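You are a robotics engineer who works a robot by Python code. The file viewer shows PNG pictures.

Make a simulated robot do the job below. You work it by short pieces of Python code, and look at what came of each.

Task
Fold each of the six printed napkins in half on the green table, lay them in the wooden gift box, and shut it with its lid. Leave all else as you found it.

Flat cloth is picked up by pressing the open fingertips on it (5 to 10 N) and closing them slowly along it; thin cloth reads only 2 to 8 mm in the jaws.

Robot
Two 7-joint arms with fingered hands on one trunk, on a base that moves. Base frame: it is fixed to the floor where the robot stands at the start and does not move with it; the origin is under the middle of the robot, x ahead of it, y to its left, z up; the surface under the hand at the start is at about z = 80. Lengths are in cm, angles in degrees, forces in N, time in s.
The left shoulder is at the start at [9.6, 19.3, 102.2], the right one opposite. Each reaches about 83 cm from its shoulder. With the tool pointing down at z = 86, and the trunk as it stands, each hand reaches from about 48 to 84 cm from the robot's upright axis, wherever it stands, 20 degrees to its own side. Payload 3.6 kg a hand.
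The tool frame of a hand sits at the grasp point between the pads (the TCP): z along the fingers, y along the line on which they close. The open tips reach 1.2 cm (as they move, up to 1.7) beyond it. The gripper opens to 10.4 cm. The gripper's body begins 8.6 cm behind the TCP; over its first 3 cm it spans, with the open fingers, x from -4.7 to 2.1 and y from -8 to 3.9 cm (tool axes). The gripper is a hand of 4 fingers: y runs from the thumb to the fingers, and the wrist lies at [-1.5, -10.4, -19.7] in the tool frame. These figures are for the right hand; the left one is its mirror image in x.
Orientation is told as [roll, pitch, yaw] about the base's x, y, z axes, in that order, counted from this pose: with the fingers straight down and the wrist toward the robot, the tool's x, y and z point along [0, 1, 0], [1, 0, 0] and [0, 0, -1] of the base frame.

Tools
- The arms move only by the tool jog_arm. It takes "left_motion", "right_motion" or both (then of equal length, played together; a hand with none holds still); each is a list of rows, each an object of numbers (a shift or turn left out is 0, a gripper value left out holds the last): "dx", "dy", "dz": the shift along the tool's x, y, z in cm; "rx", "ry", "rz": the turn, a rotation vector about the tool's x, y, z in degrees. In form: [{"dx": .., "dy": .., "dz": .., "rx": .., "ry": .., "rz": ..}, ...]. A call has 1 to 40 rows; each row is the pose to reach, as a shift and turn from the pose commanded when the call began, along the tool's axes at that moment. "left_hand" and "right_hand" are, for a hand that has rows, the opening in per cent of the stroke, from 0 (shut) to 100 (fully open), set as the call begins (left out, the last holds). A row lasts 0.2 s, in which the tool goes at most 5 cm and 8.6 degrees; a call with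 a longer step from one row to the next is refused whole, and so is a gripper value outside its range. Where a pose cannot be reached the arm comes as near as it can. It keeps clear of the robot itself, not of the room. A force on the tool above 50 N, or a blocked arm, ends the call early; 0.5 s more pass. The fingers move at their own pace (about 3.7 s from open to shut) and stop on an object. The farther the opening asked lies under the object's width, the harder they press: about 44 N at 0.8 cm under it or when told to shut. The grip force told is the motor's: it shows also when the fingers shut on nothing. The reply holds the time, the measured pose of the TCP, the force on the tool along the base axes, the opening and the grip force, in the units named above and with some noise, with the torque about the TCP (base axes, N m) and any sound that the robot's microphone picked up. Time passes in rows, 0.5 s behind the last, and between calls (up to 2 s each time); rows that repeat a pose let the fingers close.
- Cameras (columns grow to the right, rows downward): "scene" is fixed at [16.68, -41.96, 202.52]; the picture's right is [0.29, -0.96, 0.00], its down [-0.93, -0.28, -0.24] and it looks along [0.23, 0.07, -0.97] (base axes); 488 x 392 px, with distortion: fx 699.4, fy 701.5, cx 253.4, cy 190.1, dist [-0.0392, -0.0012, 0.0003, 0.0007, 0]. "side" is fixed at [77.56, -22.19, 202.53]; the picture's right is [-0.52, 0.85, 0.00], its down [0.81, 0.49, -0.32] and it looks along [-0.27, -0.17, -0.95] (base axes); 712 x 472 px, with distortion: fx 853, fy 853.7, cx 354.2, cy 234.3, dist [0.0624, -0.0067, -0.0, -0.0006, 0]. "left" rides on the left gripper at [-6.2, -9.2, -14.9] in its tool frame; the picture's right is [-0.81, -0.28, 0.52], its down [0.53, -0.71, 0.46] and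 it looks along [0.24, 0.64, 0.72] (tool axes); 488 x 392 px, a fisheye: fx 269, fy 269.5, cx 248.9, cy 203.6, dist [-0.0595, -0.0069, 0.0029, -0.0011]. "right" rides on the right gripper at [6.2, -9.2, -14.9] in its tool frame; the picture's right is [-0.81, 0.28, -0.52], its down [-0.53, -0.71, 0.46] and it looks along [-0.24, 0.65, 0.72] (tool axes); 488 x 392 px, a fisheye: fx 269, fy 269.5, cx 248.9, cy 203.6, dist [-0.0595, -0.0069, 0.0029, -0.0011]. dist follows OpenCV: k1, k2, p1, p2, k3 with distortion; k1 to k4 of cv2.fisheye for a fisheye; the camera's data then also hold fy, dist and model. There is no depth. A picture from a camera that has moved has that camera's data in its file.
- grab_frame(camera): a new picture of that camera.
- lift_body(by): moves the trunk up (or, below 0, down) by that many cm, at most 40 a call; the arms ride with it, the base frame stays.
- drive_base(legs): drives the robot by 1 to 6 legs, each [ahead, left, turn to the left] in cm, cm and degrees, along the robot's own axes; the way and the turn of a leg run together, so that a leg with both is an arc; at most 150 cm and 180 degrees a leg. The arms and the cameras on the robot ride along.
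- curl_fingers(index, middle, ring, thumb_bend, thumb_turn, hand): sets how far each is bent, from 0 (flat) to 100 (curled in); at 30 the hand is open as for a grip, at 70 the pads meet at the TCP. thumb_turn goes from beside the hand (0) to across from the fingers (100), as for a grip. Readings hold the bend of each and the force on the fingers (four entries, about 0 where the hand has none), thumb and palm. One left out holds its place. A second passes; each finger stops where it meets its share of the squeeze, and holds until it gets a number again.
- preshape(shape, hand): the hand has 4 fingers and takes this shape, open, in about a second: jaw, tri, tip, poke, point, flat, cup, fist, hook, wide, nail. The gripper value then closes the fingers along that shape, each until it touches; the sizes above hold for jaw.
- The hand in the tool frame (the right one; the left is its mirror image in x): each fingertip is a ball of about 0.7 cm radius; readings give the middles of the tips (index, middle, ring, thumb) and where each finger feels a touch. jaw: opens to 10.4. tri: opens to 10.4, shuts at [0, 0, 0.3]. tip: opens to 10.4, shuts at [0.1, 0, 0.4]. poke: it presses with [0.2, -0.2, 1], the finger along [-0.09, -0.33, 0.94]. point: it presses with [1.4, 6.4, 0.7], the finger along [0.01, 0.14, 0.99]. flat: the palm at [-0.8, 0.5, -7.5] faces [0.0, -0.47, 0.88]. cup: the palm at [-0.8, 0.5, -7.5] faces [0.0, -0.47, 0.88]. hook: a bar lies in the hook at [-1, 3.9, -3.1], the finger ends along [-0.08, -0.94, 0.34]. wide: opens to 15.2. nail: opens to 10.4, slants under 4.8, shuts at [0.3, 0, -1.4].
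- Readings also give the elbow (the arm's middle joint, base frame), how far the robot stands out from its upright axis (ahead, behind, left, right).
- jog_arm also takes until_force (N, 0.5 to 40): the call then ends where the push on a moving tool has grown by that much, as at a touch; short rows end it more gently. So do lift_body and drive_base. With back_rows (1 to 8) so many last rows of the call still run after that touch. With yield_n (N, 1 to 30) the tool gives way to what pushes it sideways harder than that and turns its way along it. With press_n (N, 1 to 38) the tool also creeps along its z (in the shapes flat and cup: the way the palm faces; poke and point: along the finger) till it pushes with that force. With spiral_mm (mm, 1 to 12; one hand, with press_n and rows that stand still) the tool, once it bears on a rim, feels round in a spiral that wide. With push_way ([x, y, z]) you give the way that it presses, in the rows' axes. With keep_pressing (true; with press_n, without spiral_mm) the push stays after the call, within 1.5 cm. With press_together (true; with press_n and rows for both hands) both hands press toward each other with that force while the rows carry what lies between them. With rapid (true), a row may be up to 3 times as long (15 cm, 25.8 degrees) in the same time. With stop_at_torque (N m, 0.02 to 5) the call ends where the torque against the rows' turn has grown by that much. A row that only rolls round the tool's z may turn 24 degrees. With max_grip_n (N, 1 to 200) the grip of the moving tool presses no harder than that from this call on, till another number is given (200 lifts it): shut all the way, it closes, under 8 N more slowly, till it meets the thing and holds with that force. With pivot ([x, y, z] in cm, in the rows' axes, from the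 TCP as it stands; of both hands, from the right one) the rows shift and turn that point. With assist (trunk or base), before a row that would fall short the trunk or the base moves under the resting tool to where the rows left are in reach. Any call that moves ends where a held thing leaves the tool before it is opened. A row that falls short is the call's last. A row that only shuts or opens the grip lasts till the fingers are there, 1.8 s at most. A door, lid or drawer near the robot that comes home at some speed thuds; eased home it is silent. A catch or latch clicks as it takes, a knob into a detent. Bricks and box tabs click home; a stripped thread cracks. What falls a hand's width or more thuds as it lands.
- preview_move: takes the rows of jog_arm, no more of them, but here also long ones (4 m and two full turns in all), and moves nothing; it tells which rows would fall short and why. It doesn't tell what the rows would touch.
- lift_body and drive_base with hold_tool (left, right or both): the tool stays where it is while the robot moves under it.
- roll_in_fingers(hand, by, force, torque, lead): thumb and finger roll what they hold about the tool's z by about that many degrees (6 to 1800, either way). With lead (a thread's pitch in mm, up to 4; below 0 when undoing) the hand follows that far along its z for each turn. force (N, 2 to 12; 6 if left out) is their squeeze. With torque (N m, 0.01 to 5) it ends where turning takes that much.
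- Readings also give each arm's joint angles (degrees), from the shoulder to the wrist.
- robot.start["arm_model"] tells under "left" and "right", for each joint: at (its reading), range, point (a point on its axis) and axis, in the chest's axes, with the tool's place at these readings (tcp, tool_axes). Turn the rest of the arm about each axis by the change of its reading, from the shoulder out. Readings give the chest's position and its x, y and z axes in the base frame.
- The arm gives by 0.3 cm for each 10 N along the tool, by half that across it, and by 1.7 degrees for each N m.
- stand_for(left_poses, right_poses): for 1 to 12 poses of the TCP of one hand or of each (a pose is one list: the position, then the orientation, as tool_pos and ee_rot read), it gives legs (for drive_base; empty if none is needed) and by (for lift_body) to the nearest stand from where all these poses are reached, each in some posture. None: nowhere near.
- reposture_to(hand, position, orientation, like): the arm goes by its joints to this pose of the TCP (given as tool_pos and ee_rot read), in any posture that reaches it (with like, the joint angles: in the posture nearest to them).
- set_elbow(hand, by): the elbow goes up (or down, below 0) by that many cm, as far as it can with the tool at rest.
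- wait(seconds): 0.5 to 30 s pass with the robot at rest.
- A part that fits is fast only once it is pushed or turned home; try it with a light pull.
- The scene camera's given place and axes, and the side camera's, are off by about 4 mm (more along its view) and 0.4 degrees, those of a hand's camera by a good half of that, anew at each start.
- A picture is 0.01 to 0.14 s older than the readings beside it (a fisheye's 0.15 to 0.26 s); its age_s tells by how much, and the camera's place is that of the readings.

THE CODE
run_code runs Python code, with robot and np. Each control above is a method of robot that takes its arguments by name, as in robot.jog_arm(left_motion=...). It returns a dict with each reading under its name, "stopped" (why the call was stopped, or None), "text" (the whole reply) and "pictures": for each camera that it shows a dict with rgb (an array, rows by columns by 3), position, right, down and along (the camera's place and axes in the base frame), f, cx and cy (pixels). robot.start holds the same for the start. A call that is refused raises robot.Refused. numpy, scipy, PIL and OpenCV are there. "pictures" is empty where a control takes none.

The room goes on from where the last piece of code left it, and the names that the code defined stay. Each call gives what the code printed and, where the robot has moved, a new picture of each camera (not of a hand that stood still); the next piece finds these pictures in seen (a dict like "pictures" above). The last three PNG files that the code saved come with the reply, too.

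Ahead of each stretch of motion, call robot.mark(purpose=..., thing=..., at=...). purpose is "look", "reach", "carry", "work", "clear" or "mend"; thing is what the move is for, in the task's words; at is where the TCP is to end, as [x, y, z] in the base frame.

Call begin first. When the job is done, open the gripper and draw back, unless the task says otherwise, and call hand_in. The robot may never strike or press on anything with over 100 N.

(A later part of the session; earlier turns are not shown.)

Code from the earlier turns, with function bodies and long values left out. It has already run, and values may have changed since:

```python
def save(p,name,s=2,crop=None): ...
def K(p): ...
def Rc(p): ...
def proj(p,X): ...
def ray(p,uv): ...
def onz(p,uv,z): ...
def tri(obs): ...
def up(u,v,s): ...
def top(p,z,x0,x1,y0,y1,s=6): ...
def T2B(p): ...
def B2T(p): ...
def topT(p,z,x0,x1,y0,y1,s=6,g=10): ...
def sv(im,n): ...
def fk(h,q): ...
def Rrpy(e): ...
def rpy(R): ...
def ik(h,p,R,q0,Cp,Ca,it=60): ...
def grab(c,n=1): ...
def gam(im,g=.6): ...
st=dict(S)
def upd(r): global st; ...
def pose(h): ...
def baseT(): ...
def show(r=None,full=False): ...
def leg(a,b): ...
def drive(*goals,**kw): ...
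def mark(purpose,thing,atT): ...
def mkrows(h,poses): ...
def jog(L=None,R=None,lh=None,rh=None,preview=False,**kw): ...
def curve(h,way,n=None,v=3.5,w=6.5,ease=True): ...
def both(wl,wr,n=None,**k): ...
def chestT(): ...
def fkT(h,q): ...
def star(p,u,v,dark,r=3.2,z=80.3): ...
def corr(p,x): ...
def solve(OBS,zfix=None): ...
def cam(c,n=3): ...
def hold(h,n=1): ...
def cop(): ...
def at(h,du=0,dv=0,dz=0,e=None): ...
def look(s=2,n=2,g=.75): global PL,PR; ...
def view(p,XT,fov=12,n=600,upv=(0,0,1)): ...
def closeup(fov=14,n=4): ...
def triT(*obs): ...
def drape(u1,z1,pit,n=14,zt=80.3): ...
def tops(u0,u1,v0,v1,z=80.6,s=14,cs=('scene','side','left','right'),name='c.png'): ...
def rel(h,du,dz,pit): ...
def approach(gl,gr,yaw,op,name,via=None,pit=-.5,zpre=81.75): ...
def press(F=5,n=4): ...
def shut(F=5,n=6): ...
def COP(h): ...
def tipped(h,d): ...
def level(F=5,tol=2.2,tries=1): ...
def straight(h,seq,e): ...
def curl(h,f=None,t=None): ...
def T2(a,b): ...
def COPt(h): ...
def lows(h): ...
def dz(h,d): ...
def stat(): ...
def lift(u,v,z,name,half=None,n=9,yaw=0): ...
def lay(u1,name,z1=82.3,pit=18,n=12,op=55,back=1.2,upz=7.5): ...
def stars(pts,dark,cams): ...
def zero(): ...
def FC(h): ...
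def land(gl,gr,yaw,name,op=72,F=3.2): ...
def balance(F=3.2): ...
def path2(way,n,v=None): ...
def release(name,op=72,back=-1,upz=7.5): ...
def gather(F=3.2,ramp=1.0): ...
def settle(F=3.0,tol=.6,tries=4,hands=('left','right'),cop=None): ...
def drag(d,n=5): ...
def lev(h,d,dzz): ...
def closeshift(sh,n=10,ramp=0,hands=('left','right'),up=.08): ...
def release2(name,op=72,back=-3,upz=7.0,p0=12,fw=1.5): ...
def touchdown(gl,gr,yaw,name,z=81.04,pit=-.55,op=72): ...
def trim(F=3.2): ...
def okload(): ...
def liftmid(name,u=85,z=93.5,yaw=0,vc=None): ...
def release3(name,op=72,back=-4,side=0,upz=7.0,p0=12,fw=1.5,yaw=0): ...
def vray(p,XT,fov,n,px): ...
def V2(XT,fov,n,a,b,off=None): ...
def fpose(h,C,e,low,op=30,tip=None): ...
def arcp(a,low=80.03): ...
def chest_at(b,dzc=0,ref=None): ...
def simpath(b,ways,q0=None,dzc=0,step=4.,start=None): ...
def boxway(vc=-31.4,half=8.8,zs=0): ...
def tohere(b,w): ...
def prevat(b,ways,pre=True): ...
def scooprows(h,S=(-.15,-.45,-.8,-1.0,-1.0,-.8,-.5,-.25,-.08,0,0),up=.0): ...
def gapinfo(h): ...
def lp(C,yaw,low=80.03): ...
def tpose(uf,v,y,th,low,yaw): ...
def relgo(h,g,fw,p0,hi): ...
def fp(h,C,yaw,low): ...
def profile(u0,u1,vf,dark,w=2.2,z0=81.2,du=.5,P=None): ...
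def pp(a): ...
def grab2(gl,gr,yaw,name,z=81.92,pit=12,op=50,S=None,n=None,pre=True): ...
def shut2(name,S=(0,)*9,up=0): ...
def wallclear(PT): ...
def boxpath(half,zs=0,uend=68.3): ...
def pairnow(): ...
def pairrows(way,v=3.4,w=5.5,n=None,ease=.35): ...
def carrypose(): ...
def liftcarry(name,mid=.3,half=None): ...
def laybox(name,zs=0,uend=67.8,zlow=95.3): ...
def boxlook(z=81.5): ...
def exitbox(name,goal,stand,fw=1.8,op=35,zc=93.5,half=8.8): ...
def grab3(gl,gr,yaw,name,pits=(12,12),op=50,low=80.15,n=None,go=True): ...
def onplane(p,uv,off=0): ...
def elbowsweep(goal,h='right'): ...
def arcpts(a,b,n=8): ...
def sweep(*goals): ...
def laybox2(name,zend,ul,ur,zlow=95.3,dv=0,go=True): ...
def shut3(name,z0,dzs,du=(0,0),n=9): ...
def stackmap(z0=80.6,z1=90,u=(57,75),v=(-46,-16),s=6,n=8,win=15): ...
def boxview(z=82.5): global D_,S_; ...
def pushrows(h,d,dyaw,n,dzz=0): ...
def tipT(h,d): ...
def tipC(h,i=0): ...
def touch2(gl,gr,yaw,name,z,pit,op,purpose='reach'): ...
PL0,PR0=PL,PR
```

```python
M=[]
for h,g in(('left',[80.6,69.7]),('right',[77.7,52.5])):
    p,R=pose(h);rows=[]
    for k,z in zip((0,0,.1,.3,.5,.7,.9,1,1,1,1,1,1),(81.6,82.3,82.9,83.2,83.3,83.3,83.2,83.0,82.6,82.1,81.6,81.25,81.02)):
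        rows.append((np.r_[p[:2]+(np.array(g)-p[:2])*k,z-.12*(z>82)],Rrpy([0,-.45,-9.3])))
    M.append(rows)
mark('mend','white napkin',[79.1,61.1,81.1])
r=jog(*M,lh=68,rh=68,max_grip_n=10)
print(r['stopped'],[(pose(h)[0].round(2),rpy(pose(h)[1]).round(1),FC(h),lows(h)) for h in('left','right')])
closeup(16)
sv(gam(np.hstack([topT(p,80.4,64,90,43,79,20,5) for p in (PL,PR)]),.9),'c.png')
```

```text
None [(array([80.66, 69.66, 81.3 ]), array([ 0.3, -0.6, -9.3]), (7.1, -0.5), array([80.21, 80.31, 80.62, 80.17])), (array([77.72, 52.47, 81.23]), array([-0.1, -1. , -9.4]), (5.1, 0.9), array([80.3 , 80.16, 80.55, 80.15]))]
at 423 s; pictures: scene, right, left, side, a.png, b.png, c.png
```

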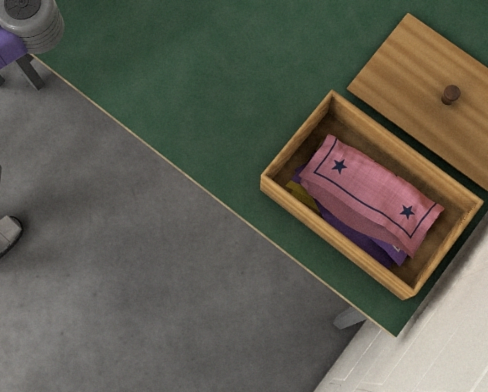

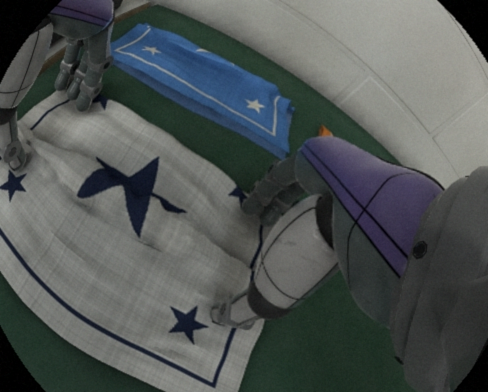

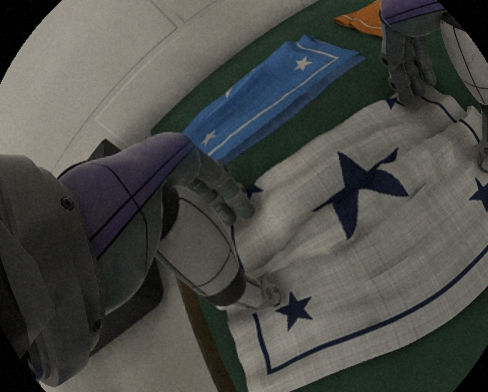

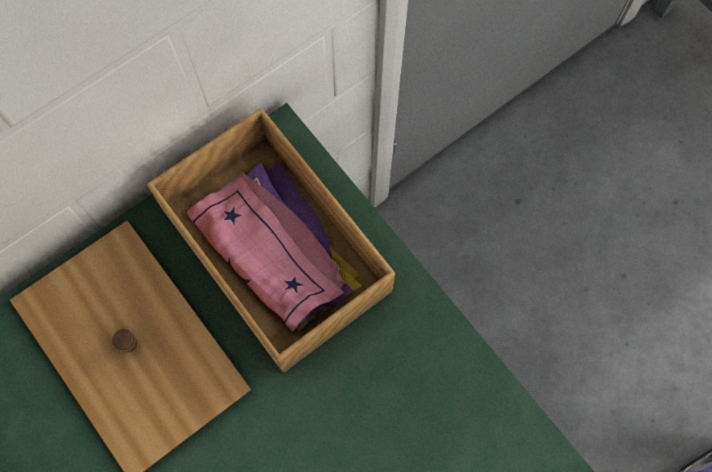

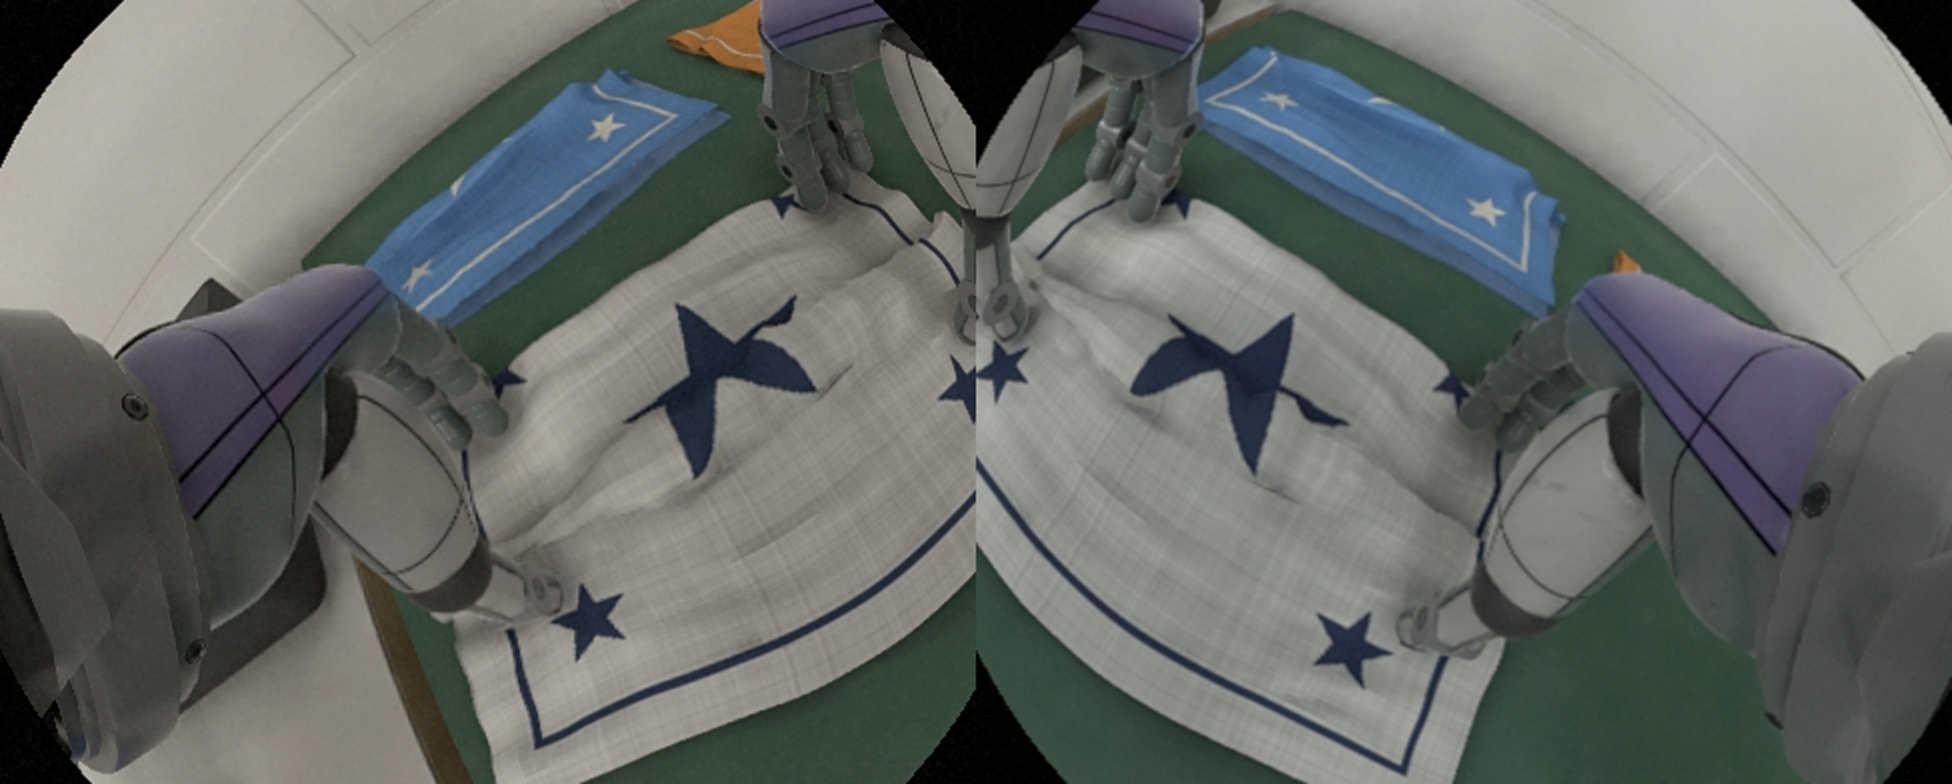

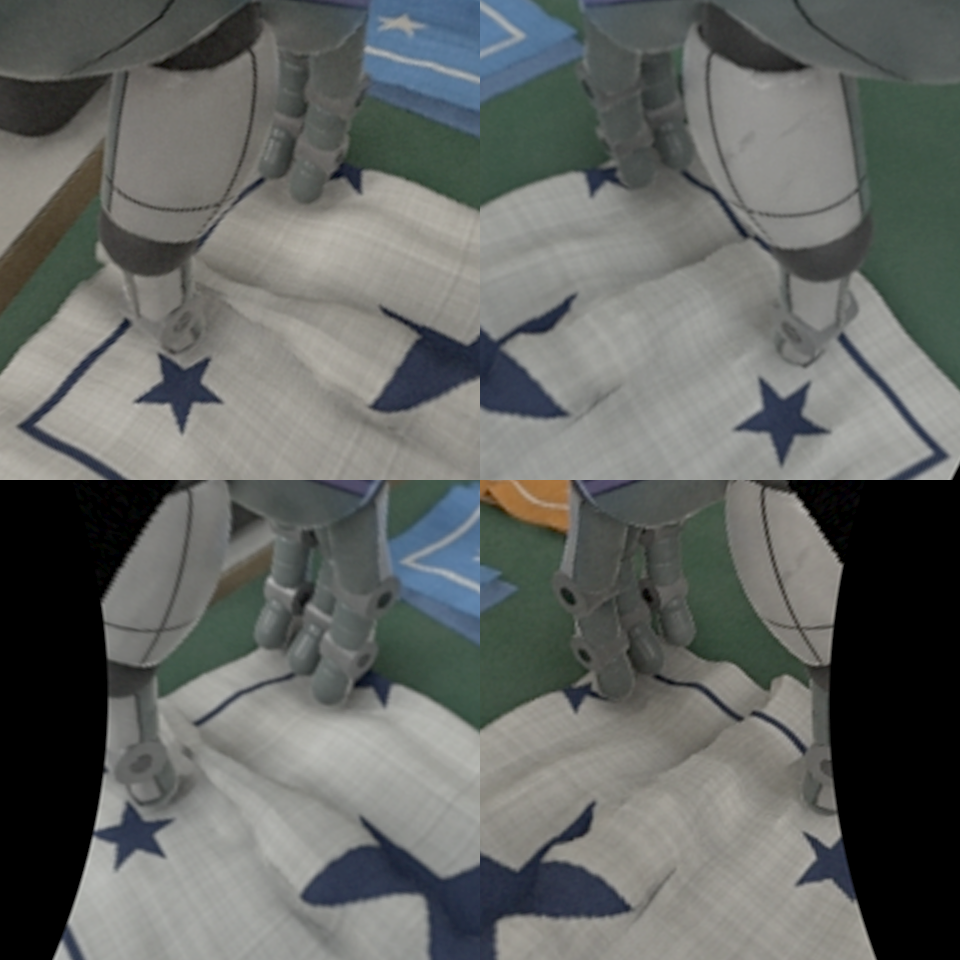

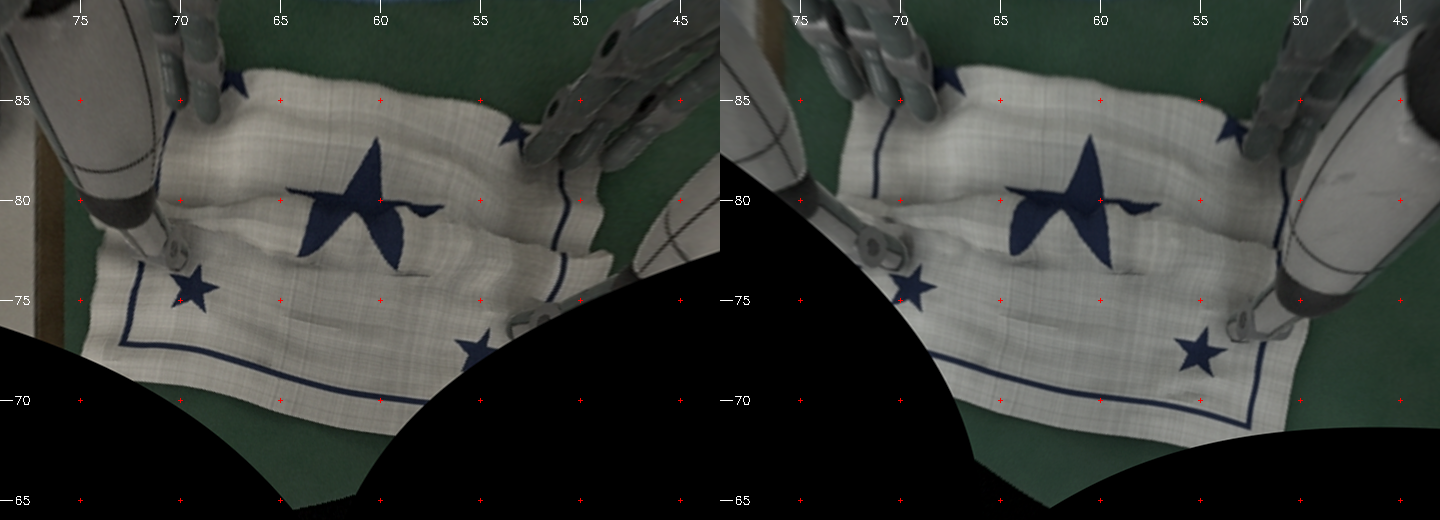

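```python
print([(st[h+'_opening'],np.array(st[h+'_fingertips']).round(1).tolist()) for h in('left','right')])
r=jog([dz('left',.1)]*9,[dz('right',.04)]*9,lh=15,rh=15,press_n=4,max_grip_n=22)
print(r['stopped'],[(FC(h),gapinfo(h),lows(h)) for h in('left','right')])
for h in('left','right'): print(h,np.array(st[h+'_fingertips']).round(2).tolist())
closeup(16)
```

```text
[(5.94, [[-0.6, 3.5, 0.4], [1.1, 3.8, 0.3], [2.8, 3.5, 0.0], [-0.0, -3.5, 0.4]]), (7.22, [[0.6, 4.3, 0.3], [-1.1, 4.3, 0.4], [-2.7, 4.3, 0.1], [-0.1, -4.4, 0.3]])]
None [((5.0, 0.9), ([2.16, 2.4], -1.09, 1.04, 0.6), array([80.23, 80.28, 80.53, 80.26])), ((4.4, 1.4), ([1.63, 2.05], -1.22, 0.29, 0.9), array([80.1 , 80.18, 80.51, 80.32]))]
left [[-0.66, 0.96, 0.31], [1.09, 1.06, 0.27], [2.83, 0.61, 0.02], [0.02, -1.09, 0.26]]
right [[0.62, 0.26, 0.41], [-1.18, 0.46, 0.34], [-2.83, 0.06, 0.01], [-0.02, -1.22, 0.17]]
at 426 s; pictures: scene, right, left, side, a.png, b.png
```

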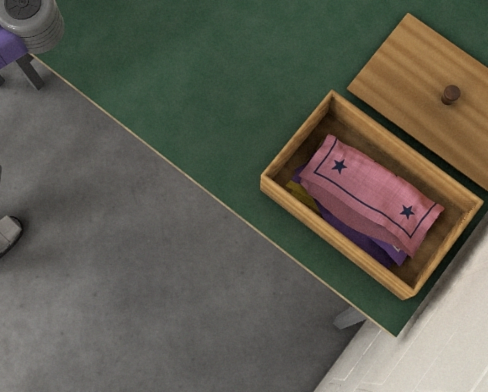

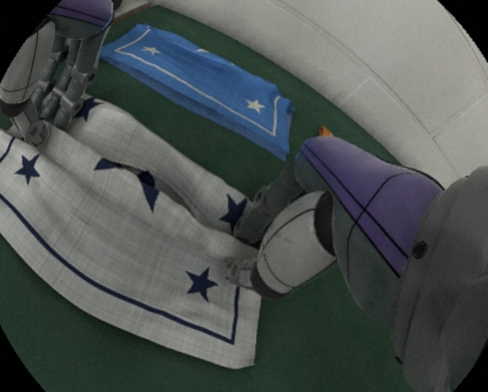

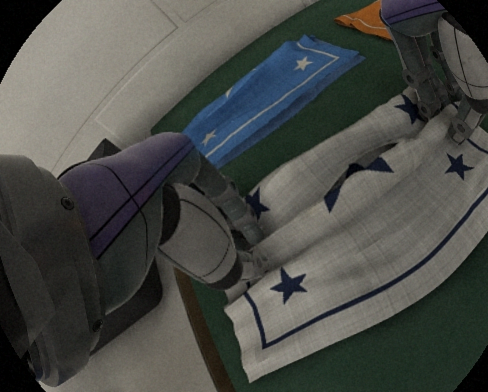

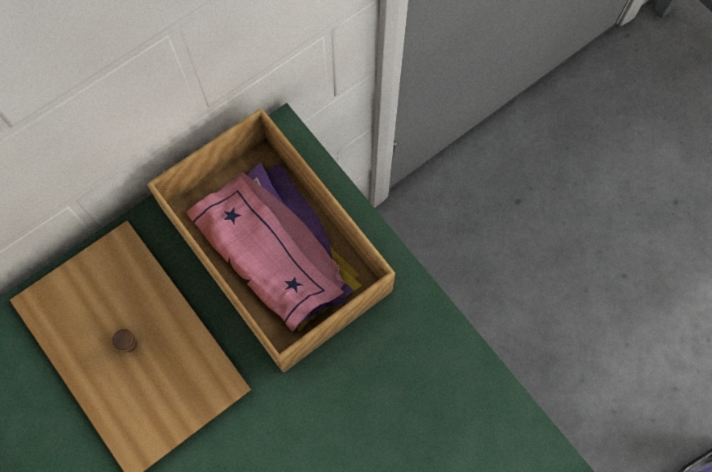

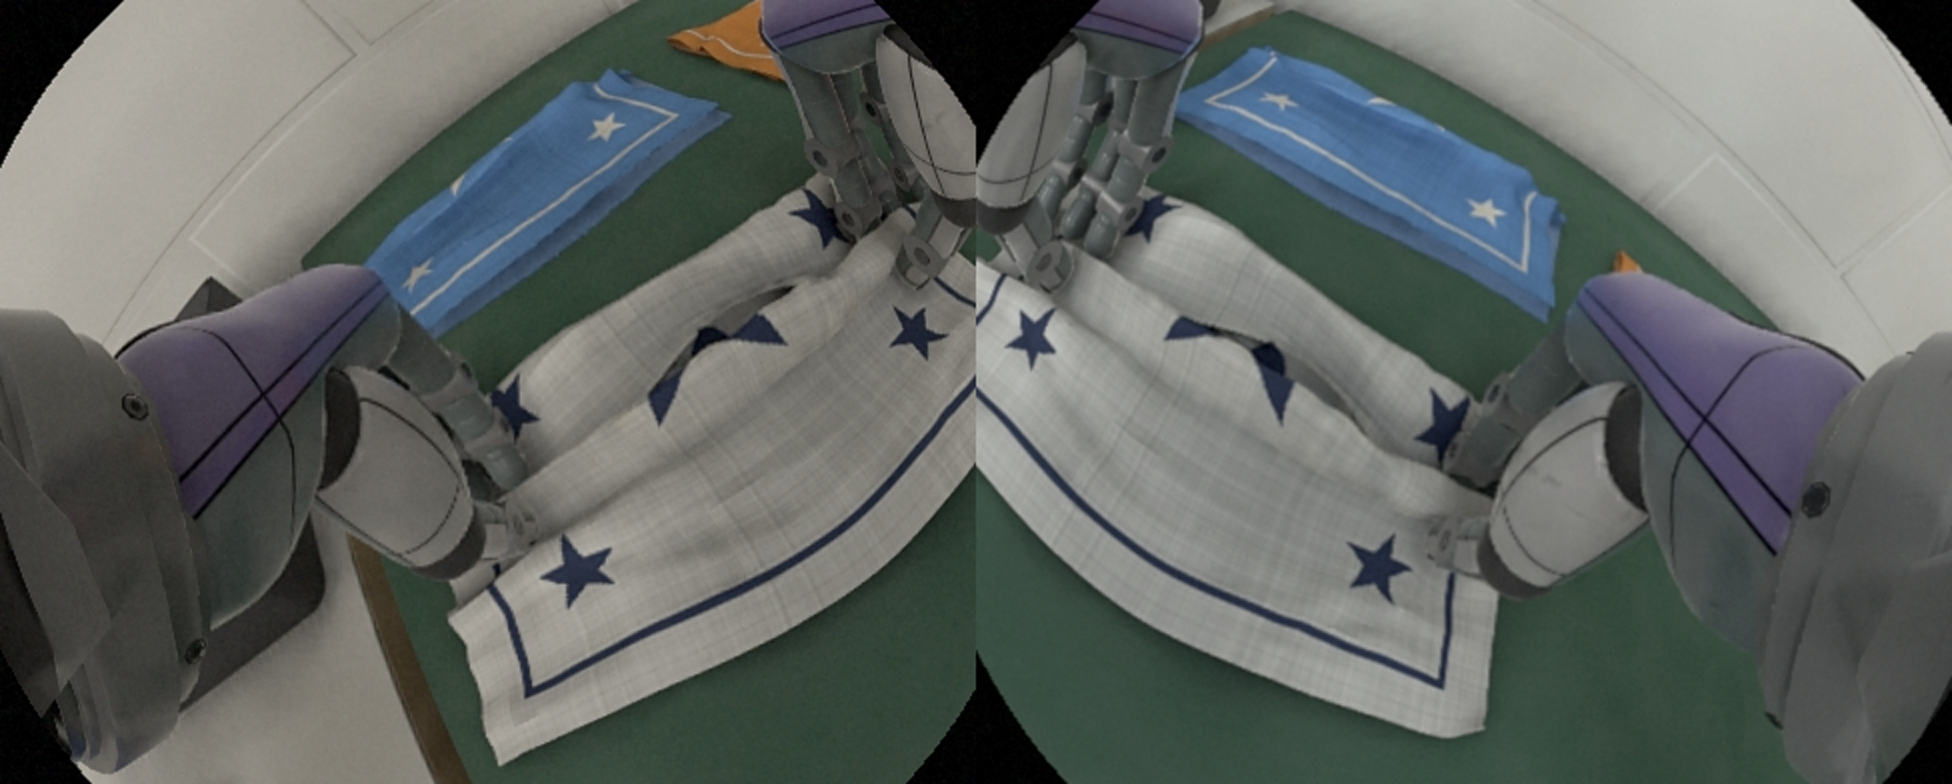

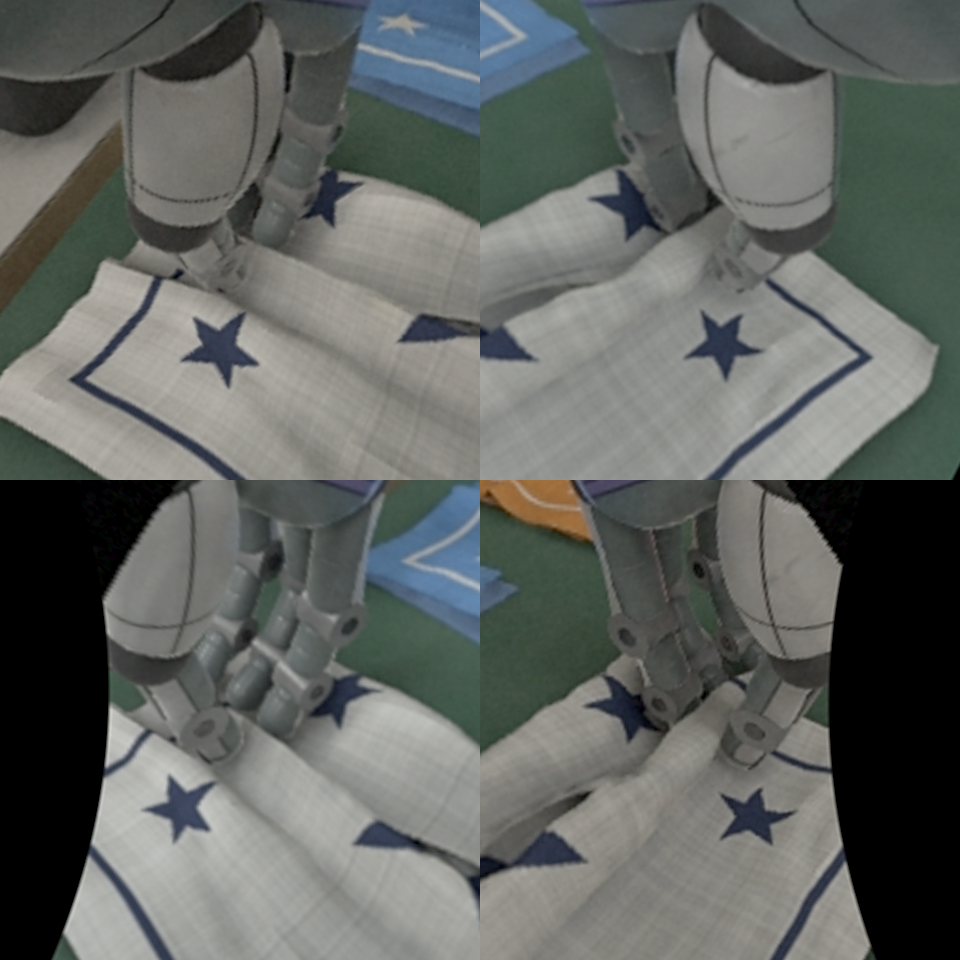

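```python
r=jog([dz('left',.1)]*5,[dz('right',.1)]*5,lh=0,rh=0,max_grip_n=10)
print(r['stopped'],[(FC(h),gapinfo(h),lows(h)) for h in('left','right')])
for h in('left','right'): print(h,np.array(st[h+'_fingertips']).round(2).tolist())
closeup(16)
```

```text
None [((3.5, -0.4), ([1.42, 1.85], -0.54, 0.41, 10.0), array([80.16, 80.18, 80.59, 80.43])), ((4.7, 1.1), ([1.46, 1.85], -1.19, 0.0, 10.1), array([80.24, 80.15, 80.58, 80.18]))]
left [[-0.53, 0.78, 0.41], [1.15, 0.79, 0.4], [2.78, 0.41, 0.0], [-0.1, -0.54, 0.13]]
right [[0.52, 0.18, 0.34], [-1.03, 0.33, 0.44], [-2.83, 0.06, 0.01], [0.02, -1.19, 0.38]]
at 428 s; pictures: scene, left, side, a.png, b.png
```

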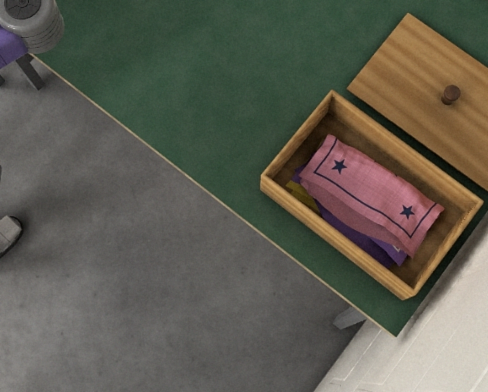

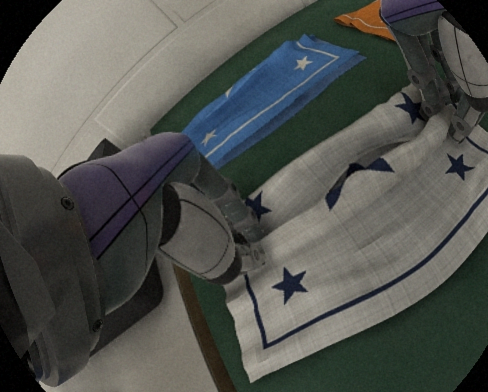

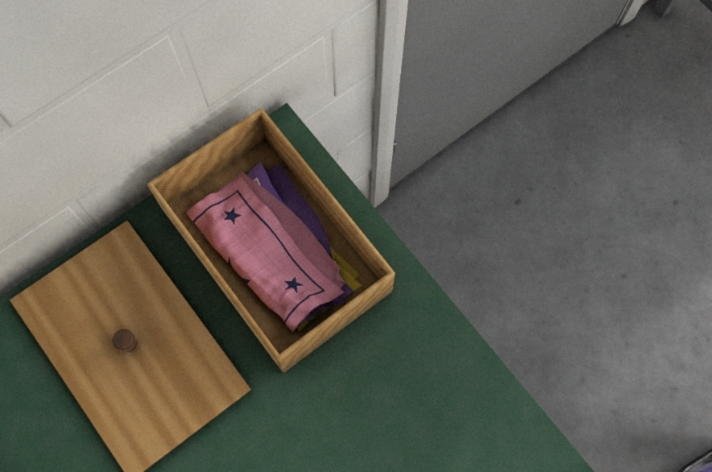

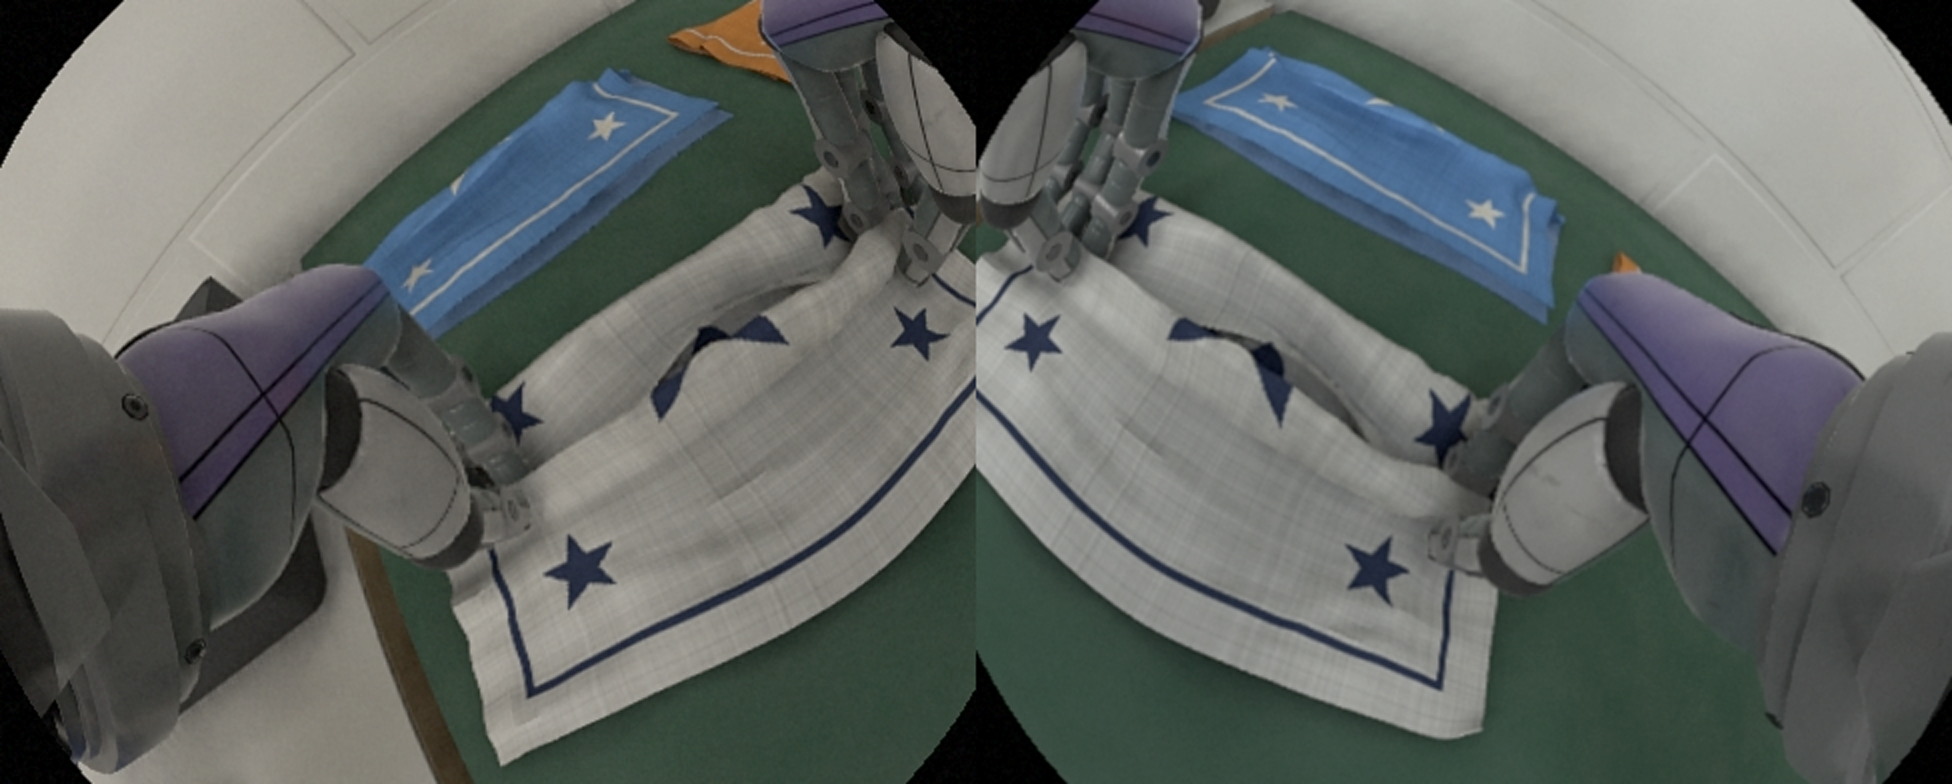

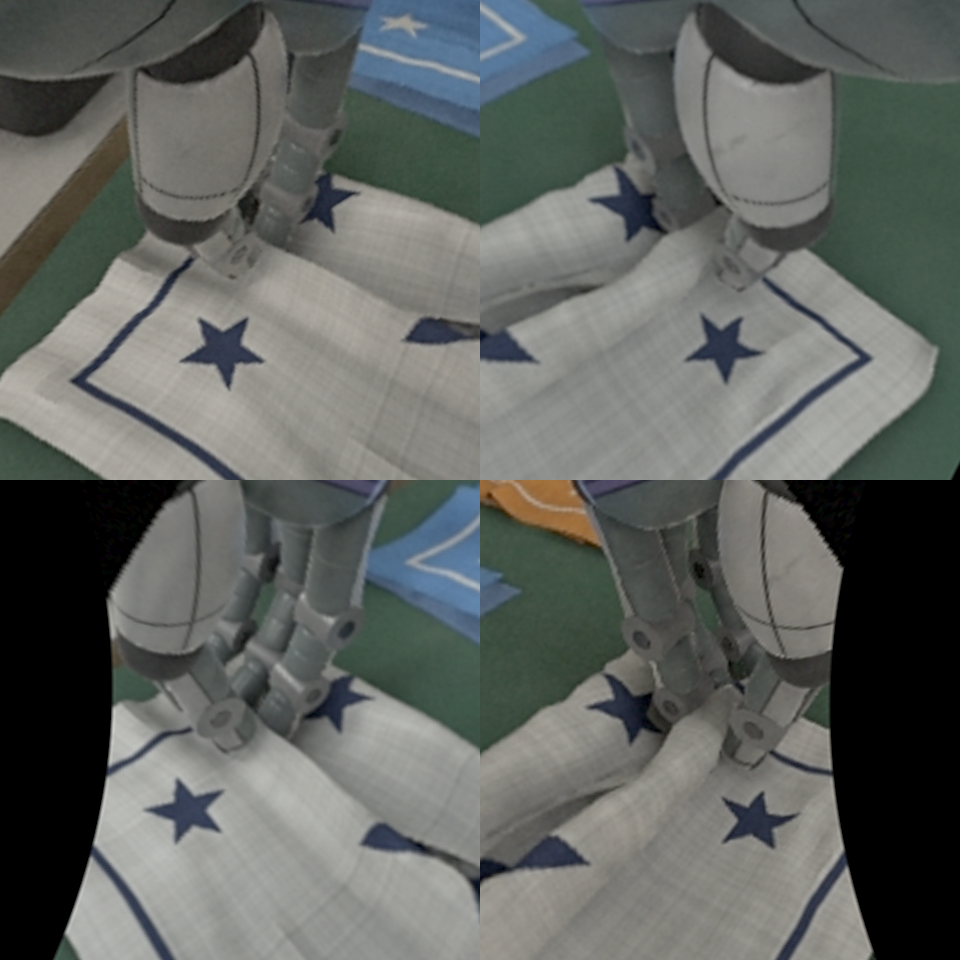

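```python
x=pairnow();print(x)
L,R=pairrows([[x[0],x[1],x[2]+2.2,x[3],0,0],[x[0]-2.5,x[1]-.2,89,-6,1,1],[72,60.5,93,0,2,2]],v=2.4)
mark('mend','white napkin',[72,60.5,93])
r=jog(L,R);print(r['stopped'],len(L),[gapinfo(h) for h in('left','right')])
closeup(24)
```

```text
[79.26632822 61.07830659 81.275      -9.44233953 -0.5        -0.9
  8.7630845 ]
None 9 [([1.53, 1.67], -0.54, 0.38, 10.3), ([1.42, 1.65], -1.1, 0.0, 10.0)]
at 430 s; pictures: scene, right, left, side, a.png, b.png
```

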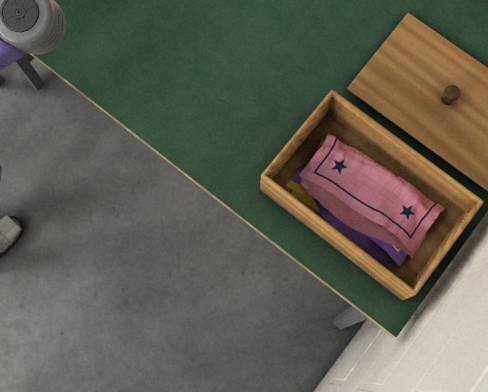

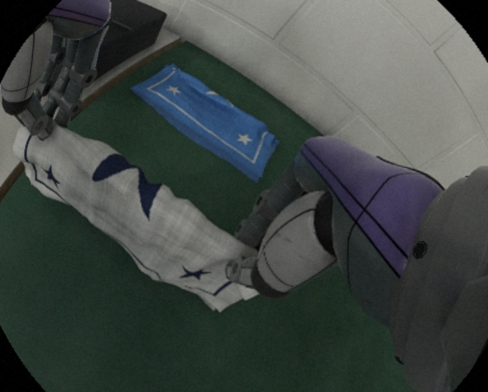

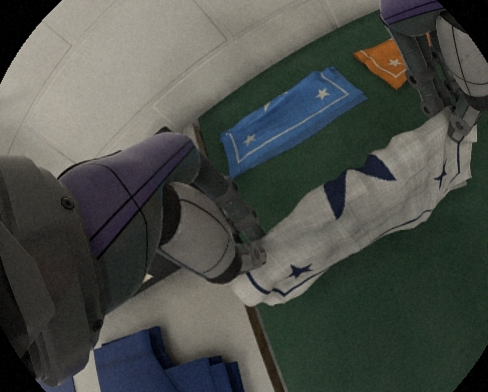

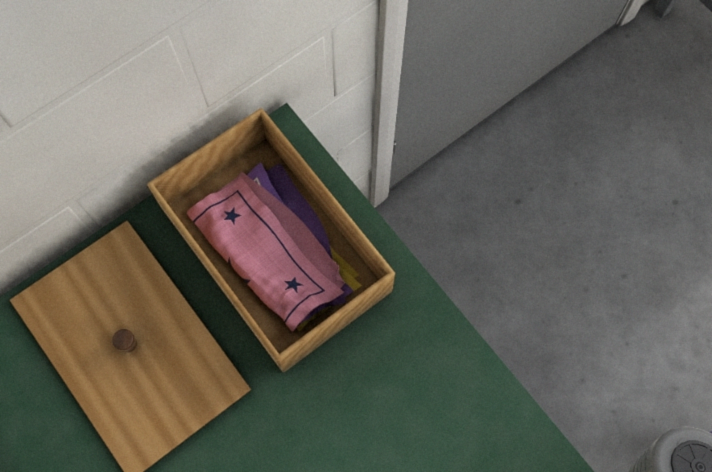

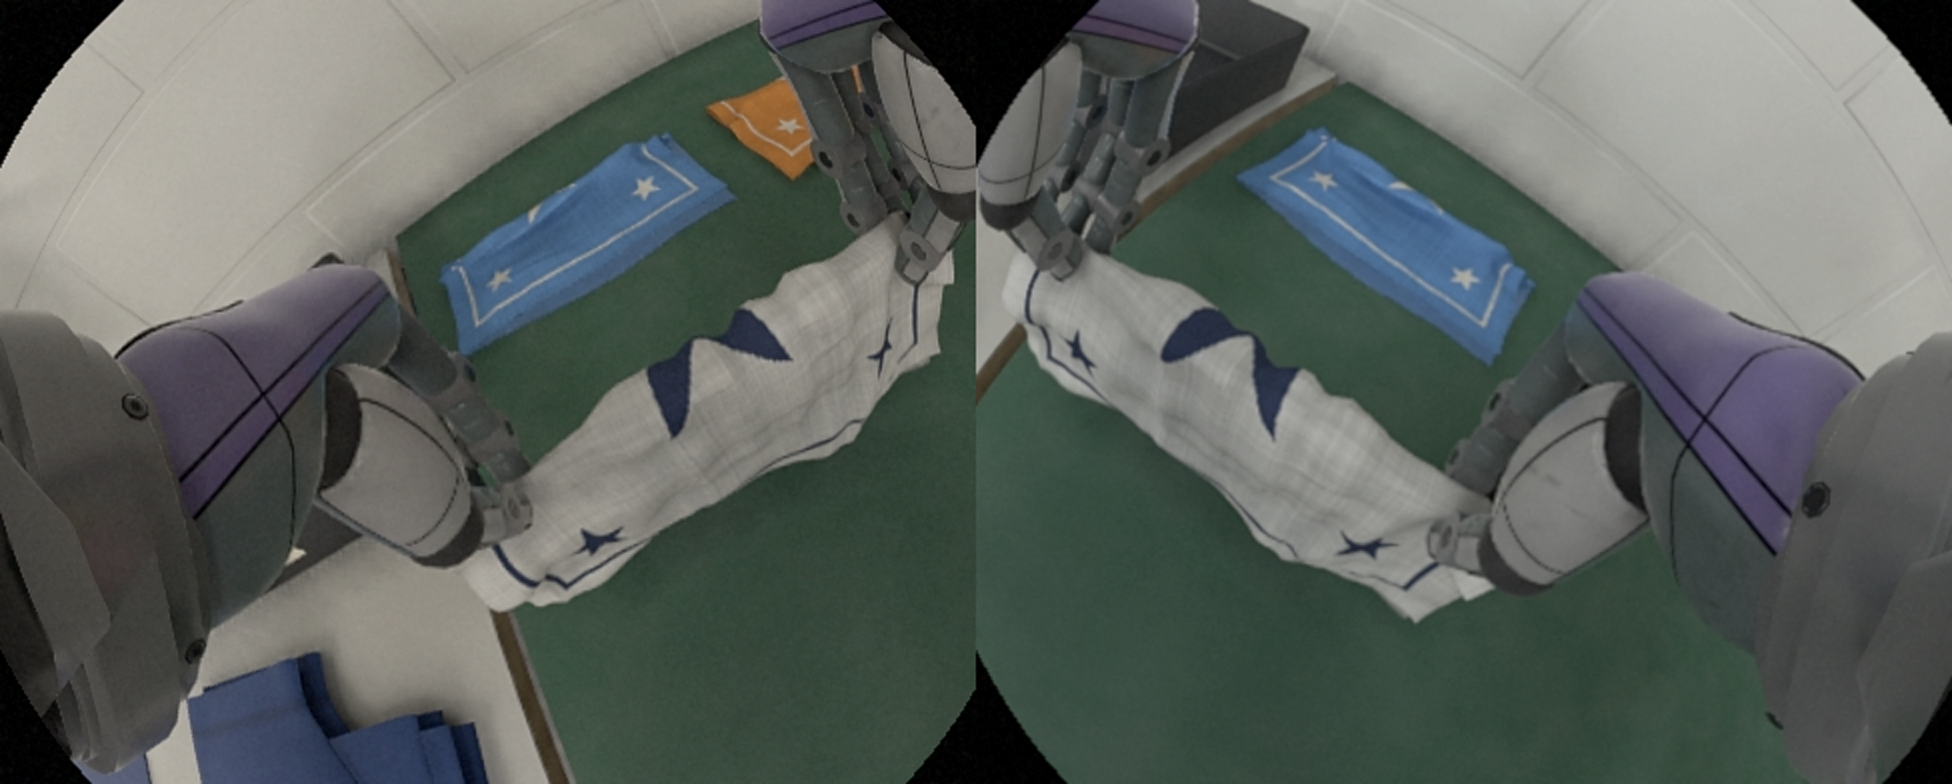

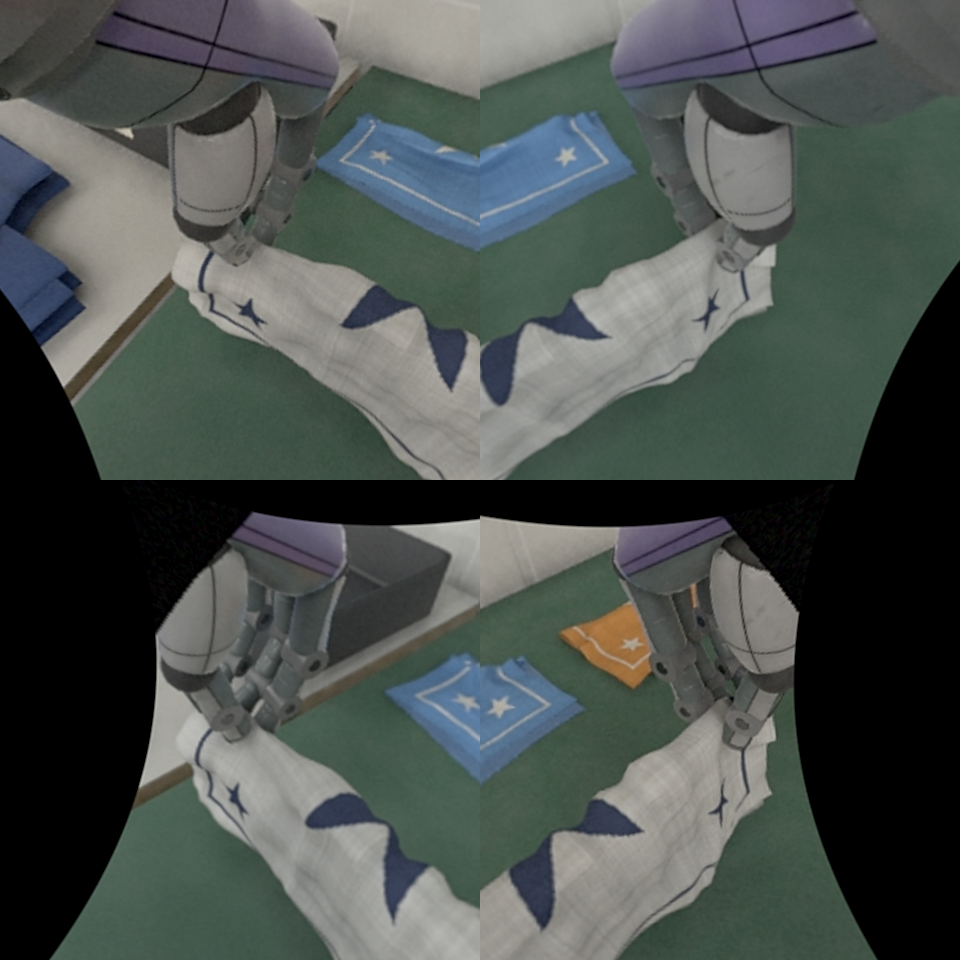

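```python
L,R=pairrows([[73,60.5,90.2,0,3,3],[77.5,60.5,87.4,0,4,4],[81.5,60.5,84.2,0,4,4],[83.5,60.5,81.9,0,4,4]],v=2.0)
mark('work','white napkin',[83.5,60.5,81.9])
r=jog(L,R);print(r['stopped'],len(L),[gapinfo(h) for h in('left','right')])
closeup(18)
sv(gam(np.hstack([topT(p,80.5,68,92,43,79,20,5) for p in (PL,PR)]),.9),'c.png')
```

```text
None 11 [([1.53, 1.67], -0.54, 0.38, 9.5), ([1.42, 1.65], -1.1, 0.0, 9.7)]
at 433 s; pictures: scene, right, left, side, a.png, b.png, c.png
```

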